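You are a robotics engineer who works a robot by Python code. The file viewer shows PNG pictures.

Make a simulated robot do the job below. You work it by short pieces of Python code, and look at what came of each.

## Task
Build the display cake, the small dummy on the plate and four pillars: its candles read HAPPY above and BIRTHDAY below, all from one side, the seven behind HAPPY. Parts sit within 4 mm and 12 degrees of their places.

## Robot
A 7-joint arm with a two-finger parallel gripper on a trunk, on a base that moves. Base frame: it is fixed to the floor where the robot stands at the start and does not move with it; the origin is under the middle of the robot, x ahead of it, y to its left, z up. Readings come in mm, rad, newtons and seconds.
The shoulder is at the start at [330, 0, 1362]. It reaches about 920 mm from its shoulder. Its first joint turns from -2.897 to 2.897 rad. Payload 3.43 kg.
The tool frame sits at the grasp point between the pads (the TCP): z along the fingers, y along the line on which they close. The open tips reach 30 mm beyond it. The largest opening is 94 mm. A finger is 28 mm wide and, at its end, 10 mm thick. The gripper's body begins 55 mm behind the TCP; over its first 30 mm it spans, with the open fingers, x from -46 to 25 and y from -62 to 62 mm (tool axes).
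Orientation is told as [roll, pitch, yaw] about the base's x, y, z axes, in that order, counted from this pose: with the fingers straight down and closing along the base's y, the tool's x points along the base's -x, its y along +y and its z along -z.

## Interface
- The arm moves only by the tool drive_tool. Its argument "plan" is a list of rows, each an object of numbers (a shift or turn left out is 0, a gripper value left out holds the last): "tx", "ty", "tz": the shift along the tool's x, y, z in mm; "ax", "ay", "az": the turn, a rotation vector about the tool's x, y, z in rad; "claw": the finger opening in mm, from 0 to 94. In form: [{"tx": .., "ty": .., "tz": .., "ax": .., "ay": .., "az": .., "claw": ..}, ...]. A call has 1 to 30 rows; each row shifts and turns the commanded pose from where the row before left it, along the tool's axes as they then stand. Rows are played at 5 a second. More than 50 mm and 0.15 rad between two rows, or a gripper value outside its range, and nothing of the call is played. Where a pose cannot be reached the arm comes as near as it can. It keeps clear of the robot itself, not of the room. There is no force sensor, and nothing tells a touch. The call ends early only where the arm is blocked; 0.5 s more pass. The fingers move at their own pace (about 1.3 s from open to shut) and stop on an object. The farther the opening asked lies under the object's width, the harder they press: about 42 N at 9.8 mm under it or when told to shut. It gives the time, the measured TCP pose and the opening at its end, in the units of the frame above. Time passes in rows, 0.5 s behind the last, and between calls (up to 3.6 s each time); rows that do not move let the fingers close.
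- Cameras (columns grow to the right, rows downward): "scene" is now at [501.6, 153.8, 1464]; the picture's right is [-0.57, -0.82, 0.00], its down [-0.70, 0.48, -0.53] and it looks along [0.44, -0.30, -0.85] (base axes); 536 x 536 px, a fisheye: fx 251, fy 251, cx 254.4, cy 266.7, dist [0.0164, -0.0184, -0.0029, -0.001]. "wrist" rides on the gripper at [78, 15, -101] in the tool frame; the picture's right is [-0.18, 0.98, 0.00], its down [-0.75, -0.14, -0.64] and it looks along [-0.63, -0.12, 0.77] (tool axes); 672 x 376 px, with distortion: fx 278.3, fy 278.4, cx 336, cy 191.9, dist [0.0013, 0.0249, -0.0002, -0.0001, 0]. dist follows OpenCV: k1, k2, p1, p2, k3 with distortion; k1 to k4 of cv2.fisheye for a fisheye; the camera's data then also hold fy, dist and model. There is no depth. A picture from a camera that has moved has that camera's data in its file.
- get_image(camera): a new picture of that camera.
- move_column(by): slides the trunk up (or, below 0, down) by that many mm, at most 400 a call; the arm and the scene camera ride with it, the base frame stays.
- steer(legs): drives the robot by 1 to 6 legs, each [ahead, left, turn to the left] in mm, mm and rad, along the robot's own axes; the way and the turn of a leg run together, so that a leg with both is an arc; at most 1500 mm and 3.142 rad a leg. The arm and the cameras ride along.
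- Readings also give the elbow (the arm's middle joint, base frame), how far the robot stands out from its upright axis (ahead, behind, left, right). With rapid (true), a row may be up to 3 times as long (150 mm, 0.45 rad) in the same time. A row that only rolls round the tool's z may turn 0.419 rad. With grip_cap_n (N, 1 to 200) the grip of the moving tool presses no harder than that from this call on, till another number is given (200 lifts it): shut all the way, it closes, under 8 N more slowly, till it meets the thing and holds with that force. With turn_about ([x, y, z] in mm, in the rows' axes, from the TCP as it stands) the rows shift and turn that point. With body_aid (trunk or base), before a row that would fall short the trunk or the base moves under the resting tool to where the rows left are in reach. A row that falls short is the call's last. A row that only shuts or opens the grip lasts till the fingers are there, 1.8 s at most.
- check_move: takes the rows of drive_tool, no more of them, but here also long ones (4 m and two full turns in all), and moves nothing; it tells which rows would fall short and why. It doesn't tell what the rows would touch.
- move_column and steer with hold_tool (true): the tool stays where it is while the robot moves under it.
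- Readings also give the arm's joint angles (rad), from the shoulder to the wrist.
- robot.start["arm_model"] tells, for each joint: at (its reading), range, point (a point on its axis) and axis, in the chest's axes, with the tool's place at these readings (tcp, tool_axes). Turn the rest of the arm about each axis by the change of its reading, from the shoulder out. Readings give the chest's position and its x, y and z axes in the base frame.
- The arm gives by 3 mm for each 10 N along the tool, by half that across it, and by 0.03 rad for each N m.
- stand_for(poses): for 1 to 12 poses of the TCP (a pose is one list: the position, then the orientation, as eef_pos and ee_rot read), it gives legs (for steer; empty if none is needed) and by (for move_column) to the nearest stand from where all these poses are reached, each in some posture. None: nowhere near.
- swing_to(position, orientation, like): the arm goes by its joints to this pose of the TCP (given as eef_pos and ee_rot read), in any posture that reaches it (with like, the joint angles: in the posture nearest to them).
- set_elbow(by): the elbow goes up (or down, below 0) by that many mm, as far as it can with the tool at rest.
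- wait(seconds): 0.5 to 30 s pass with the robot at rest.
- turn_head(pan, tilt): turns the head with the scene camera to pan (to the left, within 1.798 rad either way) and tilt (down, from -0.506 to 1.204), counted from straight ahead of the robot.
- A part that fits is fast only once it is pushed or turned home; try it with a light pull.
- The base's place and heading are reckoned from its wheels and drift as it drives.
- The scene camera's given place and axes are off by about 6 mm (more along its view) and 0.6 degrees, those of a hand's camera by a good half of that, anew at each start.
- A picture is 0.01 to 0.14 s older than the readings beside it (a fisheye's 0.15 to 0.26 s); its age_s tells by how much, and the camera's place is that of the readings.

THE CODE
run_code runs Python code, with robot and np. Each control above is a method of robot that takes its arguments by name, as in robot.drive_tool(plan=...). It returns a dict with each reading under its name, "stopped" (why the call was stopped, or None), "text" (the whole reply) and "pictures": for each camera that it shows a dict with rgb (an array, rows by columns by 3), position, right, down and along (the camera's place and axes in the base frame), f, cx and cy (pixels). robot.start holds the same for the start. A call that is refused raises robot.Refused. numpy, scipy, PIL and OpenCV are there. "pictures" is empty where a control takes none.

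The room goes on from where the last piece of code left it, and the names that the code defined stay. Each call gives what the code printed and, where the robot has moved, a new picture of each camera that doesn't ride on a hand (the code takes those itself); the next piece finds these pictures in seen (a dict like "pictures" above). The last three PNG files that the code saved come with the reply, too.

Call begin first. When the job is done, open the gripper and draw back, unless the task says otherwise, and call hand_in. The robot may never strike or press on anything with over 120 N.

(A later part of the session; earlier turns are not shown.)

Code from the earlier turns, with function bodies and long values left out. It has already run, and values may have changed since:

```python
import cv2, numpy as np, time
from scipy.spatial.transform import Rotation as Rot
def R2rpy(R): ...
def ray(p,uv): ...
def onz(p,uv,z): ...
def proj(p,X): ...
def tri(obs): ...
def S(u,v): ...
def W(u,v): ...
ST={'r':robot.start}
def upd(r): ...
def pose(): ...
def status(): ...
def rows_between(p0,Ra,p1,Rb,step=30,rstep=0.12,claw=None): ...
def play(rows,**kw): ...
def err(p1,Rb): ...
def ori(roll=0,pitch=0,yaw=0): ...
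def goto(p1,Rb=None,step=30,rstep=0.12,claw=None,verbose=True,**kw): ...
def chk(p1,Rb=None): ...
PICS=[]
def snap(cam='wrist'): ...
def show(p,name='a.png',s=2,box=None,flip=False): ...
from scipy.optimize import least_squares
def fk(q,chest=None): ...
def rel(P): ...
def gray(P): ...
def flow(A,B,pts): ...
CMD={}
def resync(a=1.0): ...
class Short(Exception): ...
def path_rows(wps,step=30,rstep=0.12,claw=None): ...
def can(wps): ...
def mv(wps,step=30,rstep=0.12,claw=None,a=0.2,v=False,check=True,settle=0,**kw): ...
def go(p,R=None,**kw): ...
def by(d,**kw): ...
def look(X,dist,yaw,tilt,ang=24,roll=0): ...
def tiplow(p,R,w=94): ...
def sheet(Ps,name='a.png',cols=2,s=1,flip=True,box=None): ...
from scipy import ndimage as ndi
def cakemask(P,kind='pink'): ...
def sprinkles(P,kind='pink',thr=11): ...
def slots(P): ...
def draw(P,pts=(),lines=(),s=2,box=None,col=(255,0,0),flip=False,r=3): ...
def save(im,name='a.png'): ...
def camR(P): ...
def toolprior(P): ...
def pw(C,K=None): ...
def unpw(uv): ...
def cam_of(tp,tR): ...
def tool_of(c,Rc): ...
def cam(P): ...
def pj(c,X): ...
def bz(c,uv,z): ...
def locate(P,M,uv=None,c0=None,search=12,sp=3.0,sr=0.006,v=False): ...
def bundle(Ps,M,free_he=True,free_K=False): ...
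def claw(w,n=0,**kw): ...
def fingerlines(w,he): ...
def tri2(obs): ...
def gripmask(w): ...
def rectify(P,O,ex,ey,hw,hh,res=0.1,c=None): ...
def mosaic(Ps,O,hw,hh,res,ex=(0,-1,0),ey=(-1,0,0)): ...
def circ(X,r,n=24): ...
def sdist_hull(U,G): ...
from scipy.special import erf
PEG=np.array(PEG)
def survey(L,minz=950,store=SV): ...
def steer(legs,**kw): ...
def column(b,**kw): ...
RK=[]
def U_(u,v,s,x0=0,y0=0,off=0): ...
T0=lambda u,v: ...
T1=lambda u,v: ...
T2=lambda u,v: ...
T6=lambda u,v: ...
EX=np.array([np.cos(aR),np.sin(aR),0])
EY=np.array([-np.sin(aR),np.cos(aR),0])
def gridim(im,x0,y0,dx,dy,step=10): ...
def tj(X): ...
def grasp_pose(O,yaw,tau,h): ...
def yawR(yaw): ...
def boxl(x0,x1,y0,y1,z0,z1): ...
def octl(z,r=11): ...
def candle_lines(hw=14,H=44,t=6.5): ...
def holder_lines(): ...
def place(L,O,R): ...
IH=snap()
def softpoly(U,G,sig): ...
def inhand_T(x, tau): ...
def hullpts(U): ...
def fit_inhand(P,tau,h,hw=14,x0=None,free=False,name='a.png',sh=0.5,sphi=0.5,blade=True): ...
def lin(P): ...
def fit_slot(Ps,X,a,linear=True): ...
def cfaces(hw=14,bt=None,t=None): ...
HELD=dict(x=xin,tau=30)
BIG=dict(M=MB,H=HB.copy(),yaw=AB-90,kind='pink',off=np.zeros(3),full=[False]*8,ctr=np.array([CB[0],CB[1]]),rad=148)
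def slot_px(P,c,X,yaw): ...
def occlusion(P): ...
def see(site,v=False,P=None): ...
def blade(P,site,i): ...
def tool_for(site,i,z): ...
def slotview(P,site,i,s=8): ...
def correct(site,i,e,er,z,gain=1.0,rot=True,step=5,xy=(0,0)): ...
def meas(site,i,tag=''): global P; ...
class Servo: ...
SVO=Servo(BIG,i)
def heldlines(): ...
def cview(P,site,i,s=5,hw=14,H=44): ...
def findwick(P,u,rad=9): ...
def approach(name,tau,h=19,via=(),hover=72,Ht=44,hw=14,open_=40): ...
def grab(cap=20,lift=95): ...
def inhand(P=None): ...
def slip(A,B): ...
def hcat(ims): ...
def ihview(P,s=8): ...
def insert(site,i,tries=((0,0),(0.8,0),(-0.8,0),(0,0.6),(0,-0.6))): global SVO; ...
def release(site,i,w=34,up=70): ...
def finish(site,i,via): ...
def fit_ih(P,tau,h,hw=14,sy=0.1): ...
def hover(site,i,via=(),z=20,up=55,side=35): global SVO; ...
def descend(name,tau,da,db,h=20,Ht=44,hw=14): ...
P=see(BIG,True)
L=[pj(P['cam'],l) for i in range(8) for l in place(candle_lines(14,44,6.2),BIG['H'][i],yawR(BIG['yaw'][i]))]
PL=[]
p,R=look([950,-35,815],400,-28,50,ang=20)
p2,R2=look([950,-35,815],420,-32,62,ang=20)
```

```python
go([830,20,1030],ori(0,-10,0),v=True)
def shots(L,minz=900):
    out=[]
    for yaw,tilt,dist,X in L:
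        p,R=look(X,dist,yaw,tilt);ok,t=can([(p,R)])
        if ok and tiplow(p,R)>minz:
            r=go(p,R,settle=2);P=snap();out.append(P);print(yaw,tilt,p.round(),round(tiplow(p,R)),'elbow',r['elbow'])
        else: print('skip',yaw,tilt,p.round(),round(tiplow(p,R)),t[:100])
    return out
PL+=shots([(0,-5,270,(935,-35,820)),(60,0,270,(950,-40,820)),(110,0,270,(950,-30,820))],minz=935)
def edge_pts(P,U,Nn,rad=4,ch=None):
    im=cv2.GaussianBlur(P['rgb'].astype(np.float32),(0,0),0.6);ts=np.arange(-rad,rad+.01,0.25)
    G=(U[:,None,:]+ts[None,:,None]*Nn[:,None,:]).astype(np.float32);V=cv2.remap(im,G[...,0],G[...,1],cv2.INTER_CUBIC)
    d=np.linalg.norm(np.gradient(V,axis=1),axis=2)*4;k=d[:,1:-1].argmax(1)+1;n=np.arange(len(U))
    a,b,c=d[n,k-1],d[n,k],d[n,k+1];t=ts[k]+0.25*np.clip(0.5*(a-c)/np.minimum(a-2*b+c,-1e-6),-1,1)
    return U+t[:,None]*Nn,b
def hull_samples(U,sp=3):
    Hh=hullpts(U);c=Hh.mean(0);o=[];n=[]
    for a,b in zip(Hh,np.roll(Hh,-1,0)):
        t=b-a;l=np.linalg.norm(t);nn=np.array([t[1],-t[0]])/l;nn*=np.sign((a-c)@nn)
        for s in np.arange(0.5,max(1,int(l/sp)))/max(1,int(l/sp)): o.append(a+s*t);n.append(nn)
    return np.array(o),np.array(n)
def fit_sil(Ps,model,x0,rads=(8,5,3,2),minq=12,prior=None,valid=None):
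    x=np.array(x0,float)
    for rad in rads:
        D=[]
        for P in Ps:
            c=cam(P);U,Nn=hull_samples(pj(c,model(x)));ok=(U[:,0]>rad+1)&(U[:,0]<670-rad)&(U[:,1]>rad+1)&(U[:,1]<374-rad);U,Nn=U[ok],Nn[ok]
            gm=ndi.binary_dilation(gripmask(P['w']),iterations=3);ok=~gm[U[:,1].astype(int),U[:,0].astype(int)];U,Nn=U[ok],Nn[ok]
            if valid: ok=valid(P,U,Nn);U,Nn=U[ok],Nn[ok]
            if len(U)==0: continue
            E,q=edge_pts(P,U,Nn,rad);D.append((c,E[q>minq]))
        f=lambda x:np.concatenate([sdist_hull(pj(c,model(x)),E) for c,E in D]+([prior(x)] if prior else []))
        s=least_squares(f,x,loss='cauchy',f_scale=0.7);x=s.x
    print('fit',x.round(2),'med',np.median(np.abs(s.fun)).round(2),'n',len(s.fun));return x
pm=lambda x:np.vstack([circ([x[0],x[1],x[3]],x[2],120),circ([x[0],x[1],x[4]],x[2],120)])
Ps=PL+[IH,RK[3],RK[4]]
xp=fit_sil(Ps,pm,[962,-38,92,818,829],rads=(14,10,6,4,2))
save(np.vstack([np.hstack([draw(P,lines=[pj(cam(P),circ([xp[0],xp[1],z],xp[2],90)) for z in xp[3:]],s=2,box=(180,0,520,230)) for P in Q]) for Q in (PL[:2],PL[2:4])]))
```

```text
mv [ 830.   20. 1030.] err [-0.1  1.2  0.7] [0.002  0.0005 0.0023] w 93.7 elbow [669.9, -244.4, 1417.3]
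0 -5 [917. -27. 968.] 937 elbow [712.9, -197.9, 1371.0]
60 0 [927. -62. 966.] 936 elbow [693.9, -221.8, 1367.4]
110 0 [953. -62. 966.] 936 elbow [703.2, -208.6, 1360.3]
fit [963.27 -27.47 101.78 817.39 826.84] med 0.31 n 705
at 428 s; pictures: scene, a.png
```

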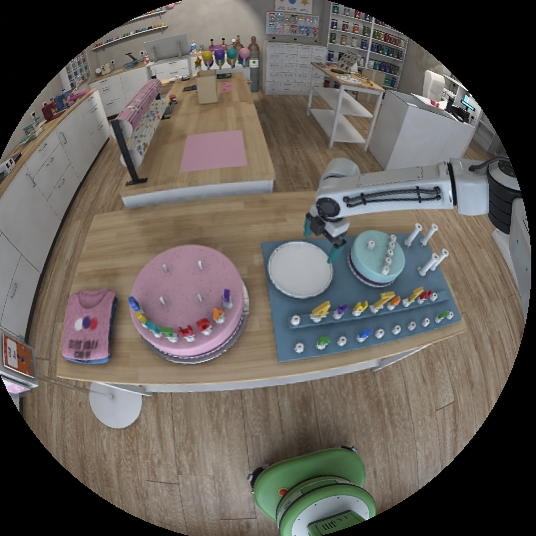

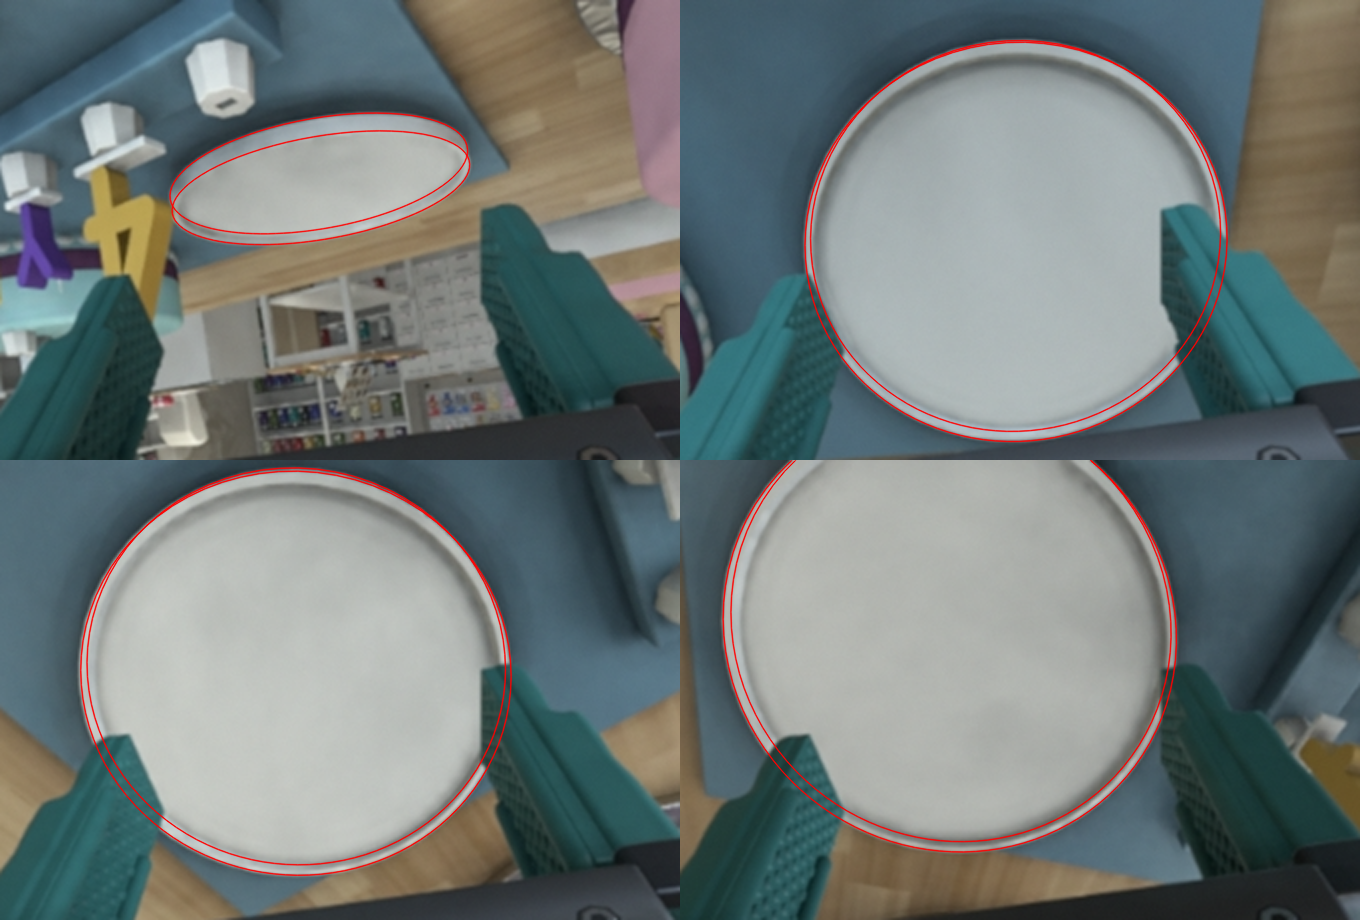

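```python
go([800,-150,1120],ori(0,0,30),v=True)
steer([[180,-110,0]]);status()
```

```text
mv [ 800. -150. 1120.] err [ 0.5 -0.4 -0.1] [-0.0031 -0.0006 -0.0046] w 93.7 elbow [536.3, -318.2, 1469.5]
base [243.4, -94.8, 0.003] tcp [973.7, -261.3, 1118.1] chest [579.1, -98.7, 1366.5]
t 433.5 pos [973.7, -261.3, 1118.1] rot [-0.002, 0.0, 0.518] w 93.7 q [1.29, 1.892, -1.918, 2.258, 1.611, -1.107, 0.387] elbow [710.0, -426.6, 1470.8] chest [579.1, -98.7, 1366.5] base [243.4, -94.8, 0.003]
at 434 s; pictures: scene
```

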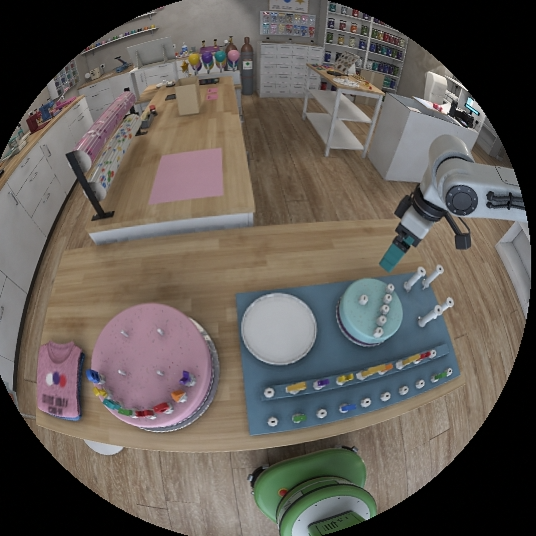

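```python
column(-50,hold_tool=True)
PV=shots([(0,5,290,(900,-520,850)),(-40,20,270,(915,-520,850)),(-80,20,270,(930,-520,850)),(-10,30,300,(910,-520,855)),(50,-10,270,(915,-520,850))],minz=945)
sheet(PV,cols=2,s=1.5,box=(120,0,560,220));status()
```

```text
tcp [973.8, -261.3, 1118.0] chest [576.2, -96.6, 1318.1] elbow [698.4, -422.2, 1450.8]
0 5 [ 847. -510. 1010.] 979 elbow [525.7, -460.9, 1358.5]
skip -40 20 [ 860. -463.  977.] 944 every row is in reach
skip -80 20 [ 925. -441.  977.] 944 every row is in reach
-10 30 [ 790. -488.  984.] 951 elbow [374.6, -406.2, 1278.8]
50 -10 [ 905. -518.  999.] 967 elbow [639.4, -458.1, 1384.0]
t 442.5 pos [906.2, -518.5, 999.0] rot [-0.003, 0.171, 0.867] w 93.7 q [1.491, 1.815, -2.164, 1.841, 1.564, -1.082, -0.565] elbow [639.4, -458.1, 1384.0] chest [578.0, -97.4, 1314.8] base [243.3, -94.7, 0.003]
at 443 s; pictures: scene, a.png
```

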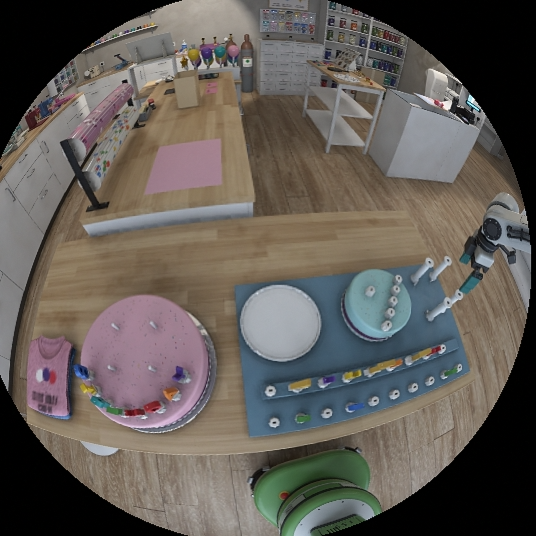

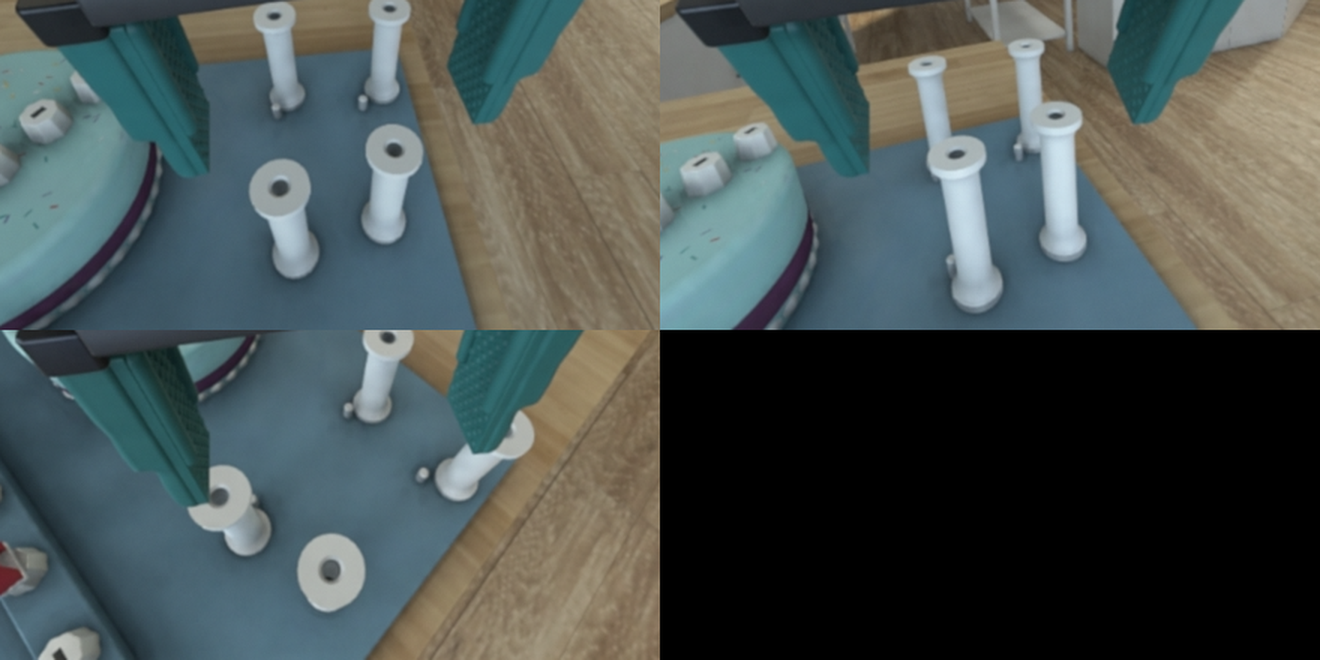

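```python
PV+=shots([(100,0,275,(925,-520,850)),(-45,15,285,(925,-520,850)),(-80,15,285,(930,-525,850))],minz=945)
sheet(PV[3:]+[PV[0]],cols=2,s=3,box=(200,0,500,200));status()
```

```text
100 0 [ 922. -554. 1001.] 971 elbow [622.7, -465.4, 1357.6]
-45 15 [ 878. -459.  995.] 962 elbow [523.2, -465.8, 1327.4]
-80 15 [ 926. -448.  995.] 962 elbow [599.4, -468.0, 1300.2]
t 451.7 pos [926.0, -448.3, 994.7] rot [0.004, -0.26, -1.398] w 93.7 q [1.613, 1.583, -1.974, 2.112, 1.11, -1.321, 2.009] elbow [599.4, -468.0, 1300.2] chest [576.8, -98.4, 1307.1] base [243.3, -94.7, 0.003]
at 452 s; pictures: scene, a.png
```

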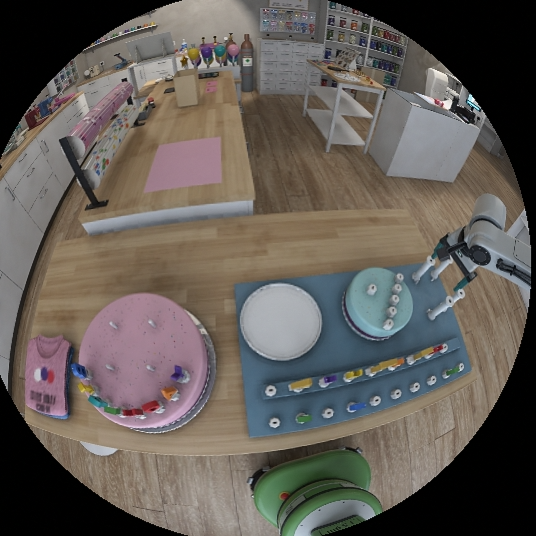

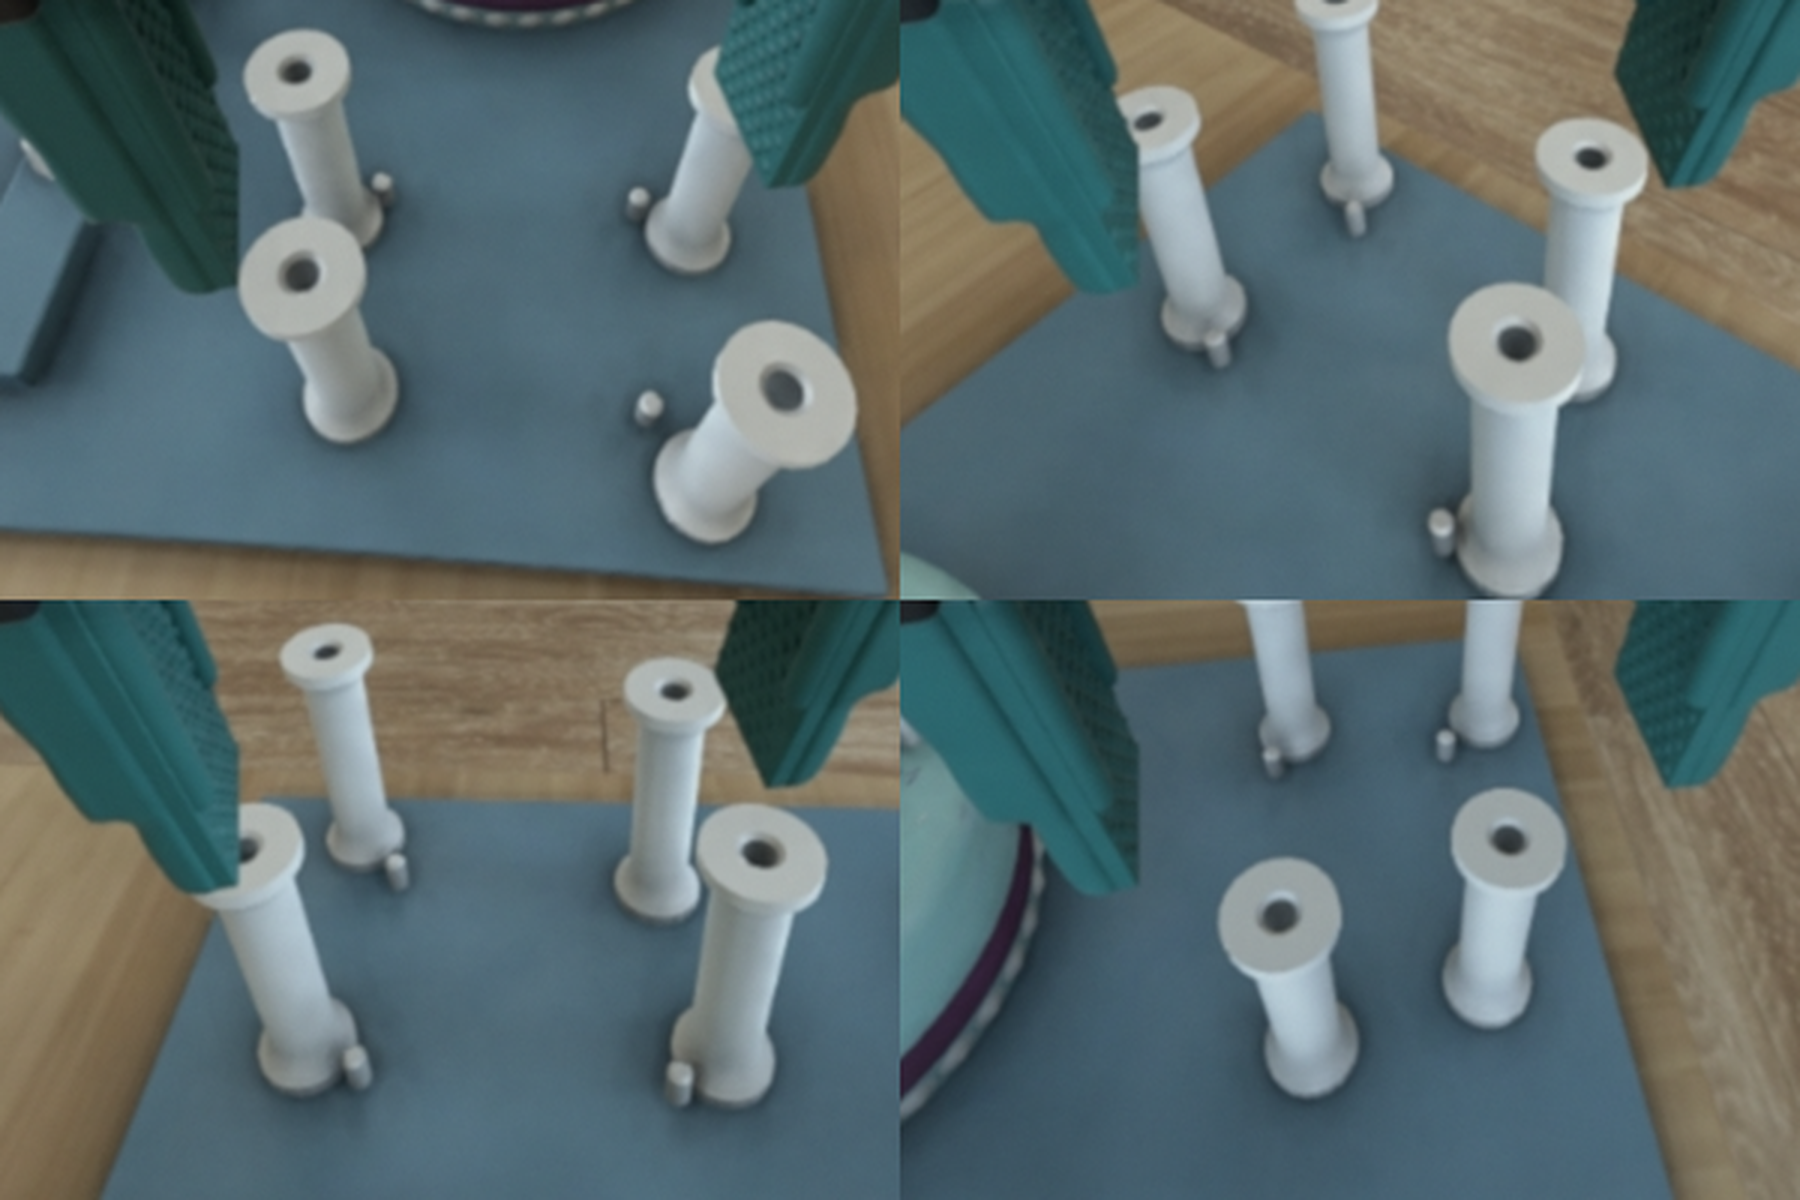

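```python
def F_(k,U,V):
    P={3:PV[3],4:PV[4],5:PV[5],0:PV[0]}[k];U-=900*(k in(4,0));V-=600*(k in (5,0));return cam(P),np.array([499.5-(U+.5)/3,199.5-(V+.5)/3])
PIL={}
for n,o in dict(A=[(3,295,71),(4,1519,343),(5,763,852),(0,1279,915)],B=[(3,300,273),(4,1592,158),(5,676,691),(0,1509,840)],D=[(3,783,389),(5,327,652)],sA=[(3,382,181),(4,1441,518),(5,680,1070)],sC=[(3,638,197),(4,1217,341),(5,357,1053),(0,1270,750)],sD=[(3,651,401),(4,1355,208),(5,397,860),(0,1446,738)]).items():
    X,e=tri2([F_(*a) for a in o]);PIL[n]=X;print(n,X.round(1),round(e,2),'ab',round(X@EX,1),round(X@EY,1))
c,u=F_(4,1148,120);PIL['C']=bz(c,[u],PIL['A'][2])[0];print(PIL['C'])
def pil_lines(X,zb=806,H=102,rf=15,rs=10):
    x,y=X[:2];return [circ([x,y,zb+H],rf),circ([x,y,zb+H],4.6),circ([x,y,zb+H-5],rf),circ([x,y,zb],rf),circ([x,y,zb+5],rf),circ([x,y,zb+H/2],rs)]
H_=PIL['A'][2]-806
save(np.hstack([draw(P,lines=[pj(cam(P),l) for k in 'ABCD' for l in pil_lines(PIL[k],H=H_)],s=4,box=b,flip=True) for P,b in ((PV[1],(200,0,400,210)),(PV[5],(200,0,460,210)))]))
```

```text
A [ 863.1 -480.   906.4] 0.43 ab 901.8 -402.6
B [ 872.8 -544.   906.1] 0.29 ab 917.0 -465.5
D [ 987.7 -573.9  905.6] 0.2 ab 1034.1 -485.3
sA [ 879.9 -469.9  820.8] 0.31 ab 917.6 -391.1
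sC [ 978.2 -478.3  820.5] 0.85 ab 1016.3 -390.9
sD [ 972.1 -552.3  820.6] 0.32 ab 1016.7 -465.2
[ 997.28039809 -488.72412652  906.38673229]
at 452 s; pictures: a.png
```

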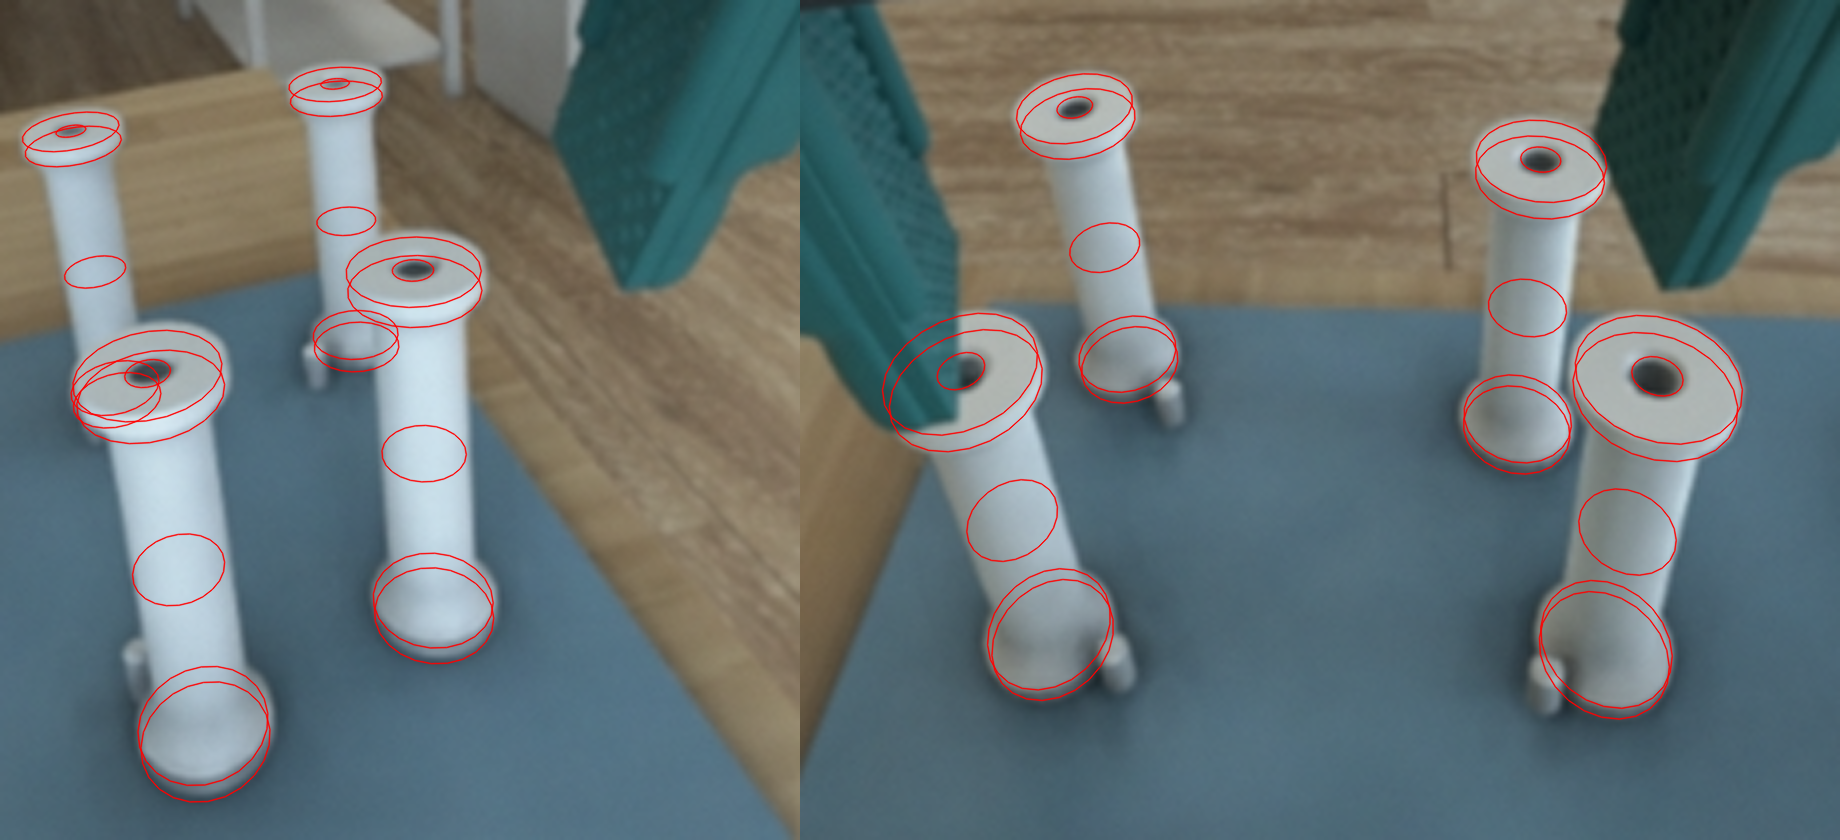

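```python
ZT=906.4;TP=15;DP=17
def hole_px(P,c,X,r=4.7,ro=11):
    u=pj(c,X);off=np.zeros(2);im=(P['rgb'].mean(2)/255)**2.2*400
    g=cv2.GaussianBlur(im.astype(np.float32),(0,0),2.0);cl=cv2.morphologyEx(g,cv2.MORPH_CLOSE,cv2.getStructuringElement(cv2.MORPH_ELLIPSE,(23,23)));d=cl-g
    x0,y0=int(u[0])-10,int(u[1])-10;Wd=d[y0:y0+21,x0:x0+21];k=np.unravel_index(Wd.argmax(),Wd.shape);off=np.array([x0+k[1],y0+k[0]])-u
    V=pj(c,circ(X,r,32)[:-1])
    for it in range(2):
        U=pj(c,circ(X,ro))+off;lo=np.floor(U.min(0)).astype(int);hi=np.ceil(U.max(0)).astype(int);yy,xx=np.mgrid[lo[1]:hi[1],lo[0]:hi[0]];G=np.stack([xx,yy],-1).reshape(-1,2);G=G[sdist_hull(U,G)<0];I=im[G[:,1],G[:,0]]
        def f(x,ret=False):
            m=0.5-0.5*erf((sdist_hull(V+x[:2],G)-x[2])/(0.9*1.414));A=np.c_[m,1-m];k=np.linalg.lstsq(A,I,rcond=None)[0]
            return k if ret else A@k-I
        s=least_squares(f,[*off,0.]);off=s.x[:2]
    k=f(s.x,True);return u+off,k[0]/k[1],s.x[2]
def pil_approach(n,via=(),yaw=0):
    X=PIL[n].copy();X[2]=ZT;p,R=grasp_pose(X,yaw,TP,28);mv(list(via)+[(p+[0,0,30],R)],claw=50,a=0.3);go(p,R,step=15,settle=1,a=0.3)
    P=snap();c=cam_of(CMD['p'],CMD['R']);u,q,dr=hole_px(P,c,X);X2=bz(c,[u],ZT)[0];print('hole off',(X2-X).round(2),'q',round(q,2),'dr',round(dr,2));assert q<0.5 and np.linalg.norm(X2-X)<6
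    bx=(int(u[0])-45,0,int(u[0])+45,170);im1=draw(P,lines=[pj(c,l) for l in pil_lines(X2,H=100.4,rf=15.3,rs=10.7)],s=3,box=bx)
    p,R=grasp_pose(X2-0.4*R[:,1],yaw,TP,-DP);go(p,R,step=12,a=0,settle=1);P=snap();c=cam_of(CMD['p'],CMD['R'])
    im2=draw(P,lines=[pj(c,l) for l in pil_lines(X2,H=100.4,rf=15.3,rs=10.7)],s=3,box=(280,20,390,190));print('elbow',ST['r']['elbow']);return [im1,im2]
ims=pil_approach('A',via=[([880,-450,1020],ori(0,-15,-30))]);save(hcat(ims))
```

```text
hole off [-0.49  0.21  0.  ] q 0.12 dr 0.05
elbow [510.9, -462.8, 1302.2]
at 457 s; pictures: scene, a.png
```

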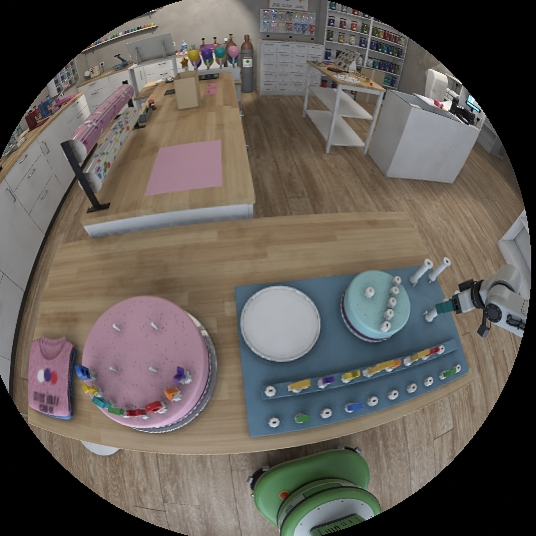

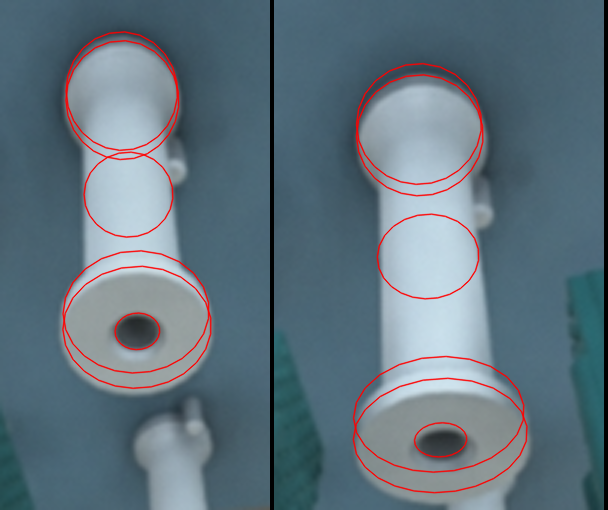

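```python
G0=snap();w=claw(0,2,grip_cap_n=30);G1=snap();print(w)
by([0,0,22],step=5,a=0,check=False);G2=snap();by([0,0,60],step=20);G3=snap()
print([toolprior(g)[0].round(1) for g in (G0,G1)])
save(hcat([draw(g,s=4,box=(280,30,380,200)) for g in (G0,G1,G2,G3)]))
```

```text
27.2
[array([ 853.8, -479.8,  918.3]), array([ 853.3, -481. ,  918.4])]
at 463 s; pictures: scene, a.png
```

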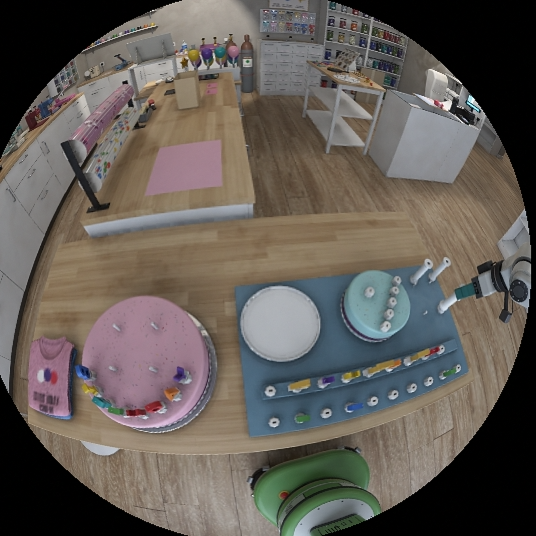

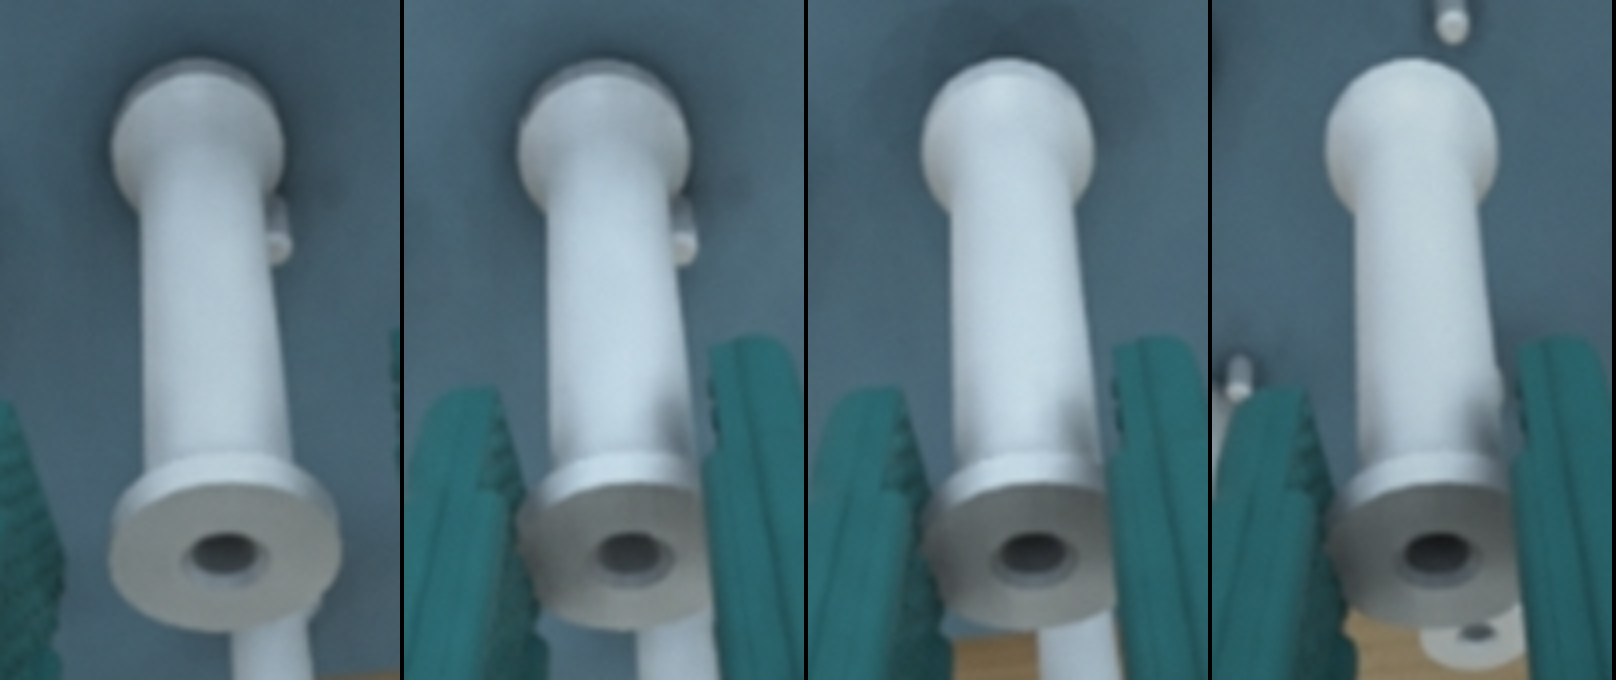

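```python
def pil_T(x,h):
    Rw=ori(0,-TP,0);Y=Rw.T@yawR(0);Rc=Y@Rot.from_euler('xy',[x[2],x[3]],degrees=True).as_matrix()
    return np.array([0,0,30.])+Y@np.array([x[0],x[1],-h]),Rc
def fit_pil(P,h,x0=(0,-0.4,0,0),free=False,RF=15.15,RS=10.6,HF=4.5):
    def parts(x):
        O,Rc=pil_T(x,h);rf,rs,hf=(x[4],x[5],x[6]) if free else (RF,RS,HF);T=lambda X:tj(X@Rc.T+O)
        return T(np.vstack([circ([0,0,0],rf,64),circ([0,0,hf],rf,64)])),T(np.vstack([circ([0,0,8],rs,48),circ([0,0,92],rs,48)]))
    x=np.array(list(x0)+([RF,RS,HF] if free else []),float);gm=ndi.binary_dilation(gripmask(P['w']),iterations=1);Q=lin(P)
    for rad in (7,4,2.5,2):
        F,S=parts(x);U,Nn=hull_samples(F,2);k=sdist_hull(S,U)>3;U2,N2=hull_samples(S,3);k2=(sdist_hull(F,U2)>4)&(np.abs(N2[:,0])>0.95)&(U2[:,1]<125)
        U=np.vstack([U[k],U2[k2]]);Nn=np.vstack([Nn[k],N2[k2]]);E,q=edge_pts(Q,U,Nn,rad);E=E[q>8]
        f=lambda x:np.r_[np.minimum(*[sdist_hull(a,E) for a in parts(x)]),x[2]/1.0,x[3]/3.0]
        s=least_squares(f,x,loss='cauchy',f_scale=0.4);x=s.x
    print('pillar',x.round(2),'med',np.median(np.abs(s.fun)).round(2),len(E));return x,np.median(np.abs(s.fun))
def pilview(P,x,h,s=3,extra=(),box=(280,20,380,200)):
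    O,Rc=pil_T(x,h);return draw(P,lines=[tj(l@Rc.T+O) for l in (circ([0,0,0],15.15),circ([0,0,4.5],15.15),circ([0,0,100.3],15.15),circ([0,0,100.3],6),circ([0,0,50],10.6))]+list(extra),s=s,box=box)
HP=83.0
for g in (G2,G3): fit_pil(g,HP,free=True);x,_=fit_pil(g,HP)
save(pilview(G3,x,HP,5))
```

```text
pillar [-2.82 -0.89 -0.14  0.79 15.38 10.33  5.41] med 0.16 69
pillar [-2.23 -0.95 -0.5  -2.16] med 0.21 70
pillar [-3.21 -0.86 -0.04  1.33 15.7  10.35  3.24] med 0.11 72
pillar [-2.19 -0.87 -0.38 -2.14] med 0.21 70
at 463 s; pictures: a.png
```

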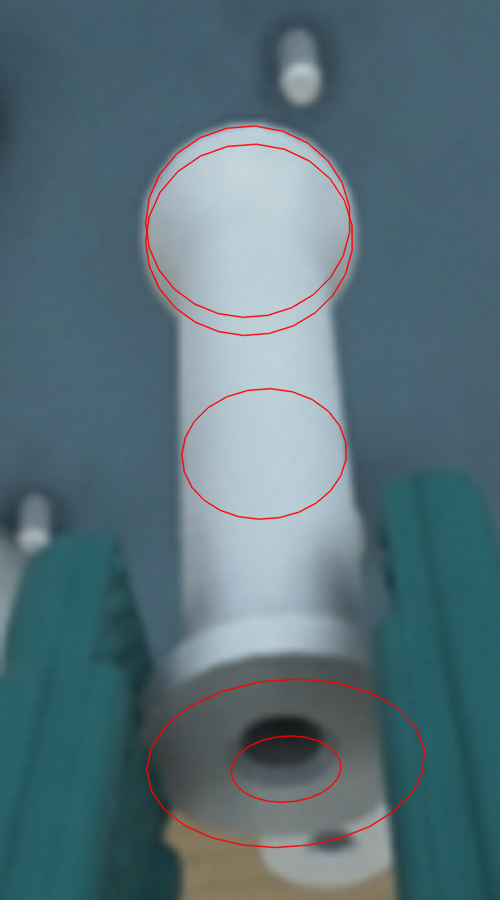

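```python
import inspect
def fit_pil(P,h,x0=(-2,-0.5,0,0),RF=15.55,RS=10.35,HF=4.2):
    def parts(x):
        O,Rc=pil_T(x,h);T=lambda X:tj(X@Rc.T+O)
        return T(np.vstack([circ([0,0,0],RF,64),circ([0,0,HF],RF,64)])),T(np.vstack([circ([0,0,8],RS,48),circ([0,0,92],RS,48)]))
    x=np.array(x0,float);Q=lin(P)
    for rad in (7,4,2.5,2):
        F,S=parts(x);U,Nn=hull_samples(F,2);k=sdist_hull(S,U)>3;U2,N2=hull_samples(S,3);k2=(sdist_hull(F,U2)>4)&(np.abs(N2[:,0])>0.95)&(U2[:,1]<125)
        U=np.vstack([U[k],U2[k2]]);Nn=np.vstack([Nn[k],N2[k2]]);E,q=edge_pts(Q,U,Nn,rad);E=E[q>8]
        f=lambda x:np.r_[np.minimum(*[sdist_hull(a,E) for a in parts(x)]),x[2]/1.0,x[3]/0.03]
        s=least_squares(f,x,loss='cauchy',f_scale=0.4);x=s.x
    print('pillar',x.round(2),'med',np.median(np.abs(s.fun)).round(2),len(E));return x,np.median(np.abs(s.fun))
xpil,_=fit_pil(G3,HP);HELD.clear();HELD.update(x=None)
class PServo(Servo):
    def __init__(s,k,yaw,x,h):
        s.site=BIG;s.X=np.array([*PEG[k,:2],896.0]);s.Rs=yawR(yaw);s.B=[];s.x=x;s.h=h
    def meas(s,tag='',free=True):
        s.P=see(BIG);O,Rc=pil_T(s.x,s.h);tp,tR=s.P['tool'];s.e=s.Rs.T@(tp+tR@O-s.X);s.er=np.degrees(Rot.from_matrix(s.Rs.T@tR@Rc).as_rotvec())
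        if free: s.B.append(s.e-s.Rs.T@CMD['p'])
        s.want=s.Rs.T@CMD['p']+s.bias();print(tag,'cmd',s.want.round(2),'foot',s.e.round(2),'rot',s.er.round(2),'n',s.P['n'],round(s.P['rms'],2));return s.e
    def view(s,sc=3):
        c=s.P['cam'];return pilview(s.P,s.x,s.h,sc,[pj(c,circ(s.X+[0,0,z],4)) for z in (0,30)],box=(270,0,390,200))
def pil_hover(k,yaw,x,h,via,z=48):
    global SVO
    R=ori(0,-TP,yaw);O,Rc=pil_T(x,h);p=np.array([*PEG[k,:2],896+z])-R@O-BIG['off'];top=p.copy();top[2]=1105
    mv(list(via)+[(top,R)],a=0.3);go(p,R,step=15,settle=1,a=0.3);SVO=PServo(k,yaw,x,h);SVO.meas('hover');print('elbow',ST['r']['elbow'])
pil_hover(0,40,xpil,HP,[([880,-450,1100],None),([950,-100,1105],ori(0,-TP,20)),([960,150,1105],ori(0,-TP,40))],z=55)
P=SVO.P;print(P['cam'][0]-cam_of(*toolprior(P))[0]);x2,_=fit_pil(P,HP,xpil)
save(hcat([pilview(G3,xpil,HP),SVO.view(),draw(P,P['spr'],s=1.5,r=5,box=(0,0,672,240))]))
```

```text
pillar [-2.87 -0.86 -0.18  0.  ] med 0.18 70
Traceback (most recent call last):
  File "code72", line 28, in <module>
    pil_hover(0,40,xpil,HP,[([880,-450,1100],None),([950,-100,1105],ori(0,-TP,20)),([960,150,1105],ori(0,-TP,40))],z=55)
    ~~~~~~~~~^^^^^^^^^^^^^^^^^^^^^^^^^^^^^^^^^^^^^^^^^^^^^^^^^^^^^^^^^^^^^^^^^^^^^^^^^^^^^^^^^^^^^^^^^^^^^^^^^^^^^^^^^^^
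  File "code72", line 27, in pil_hover
    mv(list(via)+[(top,R)],a=0.3);go(p,R,step=15,settle=1,a=0.3);SVO=PServo(k,yaw,x,h);SVO.meas('hover');print('elbow',ST['r']['elbow'])
    ~~^^^^^^^^^^^^^^^^^^^^^^^^^^^
  File "code12", line 22, in mv
    if not ok: raise Short(t)
               ^^^^^^^^^^^^^^
Short: would fall short: row 8, 9, 10, 12 (row 8: joint 4, 6 at its end (1 is at the shoulder); short by 12.0 mm and 0.017 rad; another posture of the arm reaches the last pose; with body_aid the robot looks for a place from which the rows are in reach)
at 463 s; pictures: scene
```

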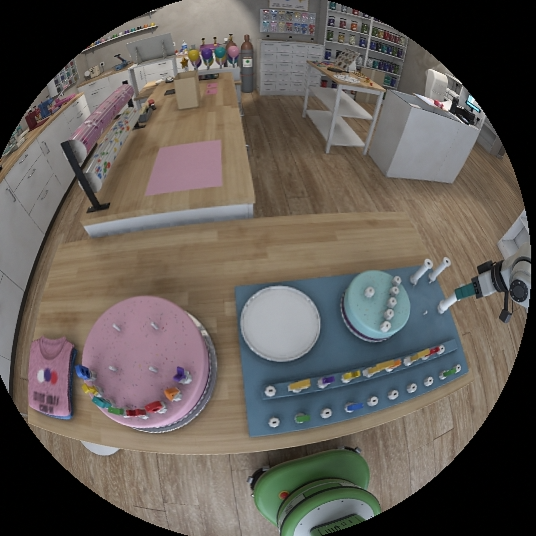

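```python
VIA=[([880,-460,1100],None),([1040,-280,1105],ori(0,-TP,10)),([1070,-80,1105],ori(0,-TP,25)),([1030,150,1105],ori(0,-TP,40))]
pil_hover(0,40,xpil,HP,VIA,z=55)
P=SVO.P;print(P['cam'][0]-cam_of(*toolprior(P))[0]);x2,_=fit_pil(P,HP,xpil)
save(hcat([pilview(G3,xpil,HP),SVO.view(),draw(P,P['spr'],s=1.5,r=5,box=(0,0,672,240))]))
```

```text
hover cmd [ 2.25  4.04 54.18] foot [ 2.25  4.04 54.18] rot [-0.22 -0.07 -0.23] n 24 0.12
elbow [941.2, -10.5, 1336.4]
[ 2.86735605 -2.86894534 -0.01624184]
pillar [-2.89 -0.99 -0.3   0.  ] med 0.17 70
at 472 s; pictures: scene, a.png
```

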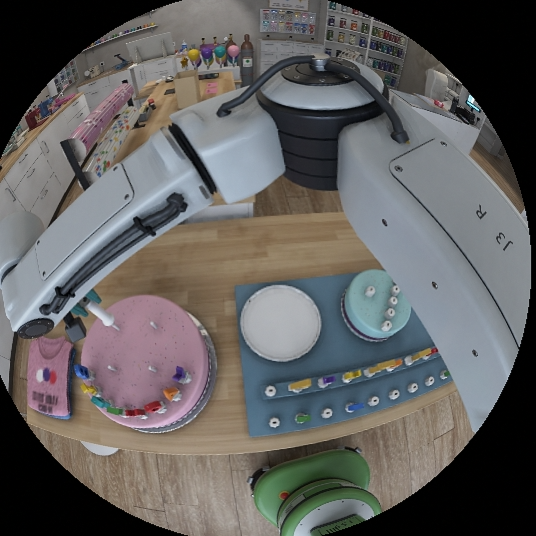

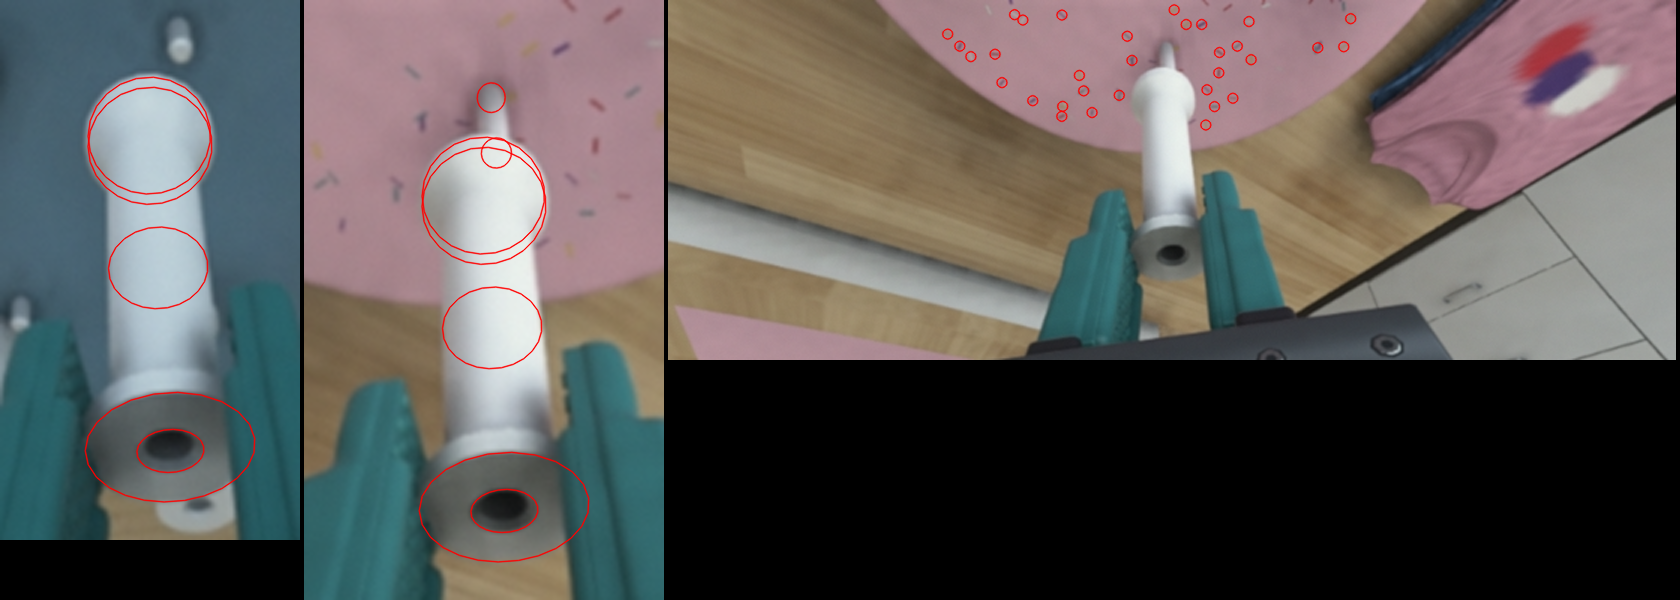

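```python
BIG['off']=np.array([2.9,-2.9,0])
def pil_insert(aim=(0,0)):
    for z in (44,38,33):
        SVO.to([*aim,z],step=6);SVO.meas('z')
    for z in (26,20,12,5,-2.2):
        SVO.to([*aim,z],step=2);e=SVO.meas('down',False);x,m=fit_pil(SVO.P,SVO.h,SVO.x);d=x[:2]-SVO.x[:2]
        if z>0 and (e[2]-z>1.8 or np.abs(d).max()>2.0): print('resists / moved',d);return False
    return abs(e[2])<1.6
ok=pil_insert();print(ok);save(SVO.view(4))
```

```text
z cmd [-0.7  -0.13 44.55] foot [-1.39 -0.25 45.1 ] rot [-0.24 -0.14 -0.23] n 24 0.14
z cmd [-0.14 -0.18 37.83] foot [-0.43 -0.55 37.48] rot [-0.23 -0.17 -0.28] n 28 0.17
z cmd [-0.03  0.03 33.06] foot [-0.13  0.11 33.25] rot [-0.27 -0.13 -0.25] n 31 0.24
down cmd [-0.  0. 26.] foot [ 0.23  0.41 26.3 ] rot [-0.2  -0.   -0.24] n 35 0.16
pillar [-2.94 -0.86 -0.18  0.  ] med 0.18 70
down cmd [-0.  0. 20.] foot [ 0.21  0.51 20.12] rot [-0.13  0.19 -0.25] n 36 0.15
pillar [-2.96 -0.9  -0.23  0.  ] med 0.2 70
down cmd [-0.  0. 12.] foot [-0.14 -0.16 12.42] rot [-0.15 -0.07 -0.28] n 41 0.18
pillar [-2.99 -0.83 -0.1   0.  ] med 0.2 70
down cmd [-0.  0.  5.] foot [-0.19 -0.32  5.25] rot [-0.21 -0.13 -0.32] n 40 0.24
pillar [-3.01 -0.84 -0.2   0.  ] med 0.21 70
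down cmd [-0.   0.  -2.2] foot [ 0.   -0.12 -0.4 ] rot [-0.11 -0.   -0.3 ] n 39 0.21
pillar [-5.33 -0.44  0.04  0.  ] med 0.42 68
True
at 480 s; pictures: scene, a.png
```

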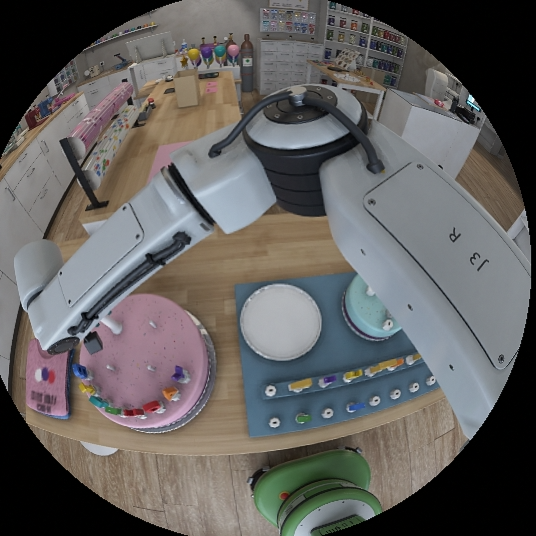

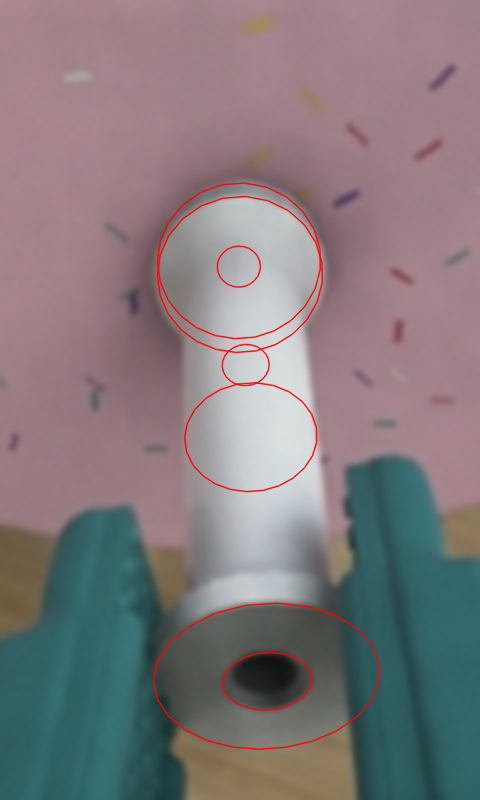

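```python
def pil_release():
    SVO.to([*SVO.e[:2],SVO.e[2]-0.3]);claw(50,1);by([0,0,55],step=12,a=0);P=see(BIG);c=P['cam']
    im=draw(P,lines=[pj(c,l) for l in pil_lines(SVO.X,zb=896,H=100.3,rf=15.3,rs=10.4)],s=3,box=(270,0,390,170));by([0,0,1105-CMD['p'][2]]);return im
def pil_grab():
    global xpil,HP
    G0=PICS[-1];w=claw(0,2,grip_cap_n=30);G1=snap();assert 26<w<31,w
    HP=np.mean([toolprior(g)[0][2] for g in (G0,G1)])-30*np.cos(np.radians(TP))-806.7
    by([0,0,22],step=4,a=0,check=False);G2=snap();by([0,0,45],step=20);G3=snap();print('w',w,'h',HP.round(2))
    a,m=fit_pil(G2,HP);b,m2=fit_pil(G3,HP);xpil=b if m2<m else a;assert np.abs(a-b)[:2].max()<0.8;return pilview(G3,xpil,HP)
ims=[pil_release()]
BACK=VIA[::-1]
BACK[-1]=([900,-480,1080],ori(0,-TP,0))
ims+=pil_approach('B',via=BACK);ims.append(pil_grab());save(hcat(ims))
```

```text
hole off [0.74 0.07 0.  ] q 0.12 dr -0.1
elbow [523.4, -465.3, 1287.1]
w 27.2 h 82.06
pillar [-1.17 -0.01  0.23  0.  ] med 0.22 70
pillar [-1.19 -0.02  0.16  0.  ] med 0.23 70
at 499 s; pictures: scene, a.png
```

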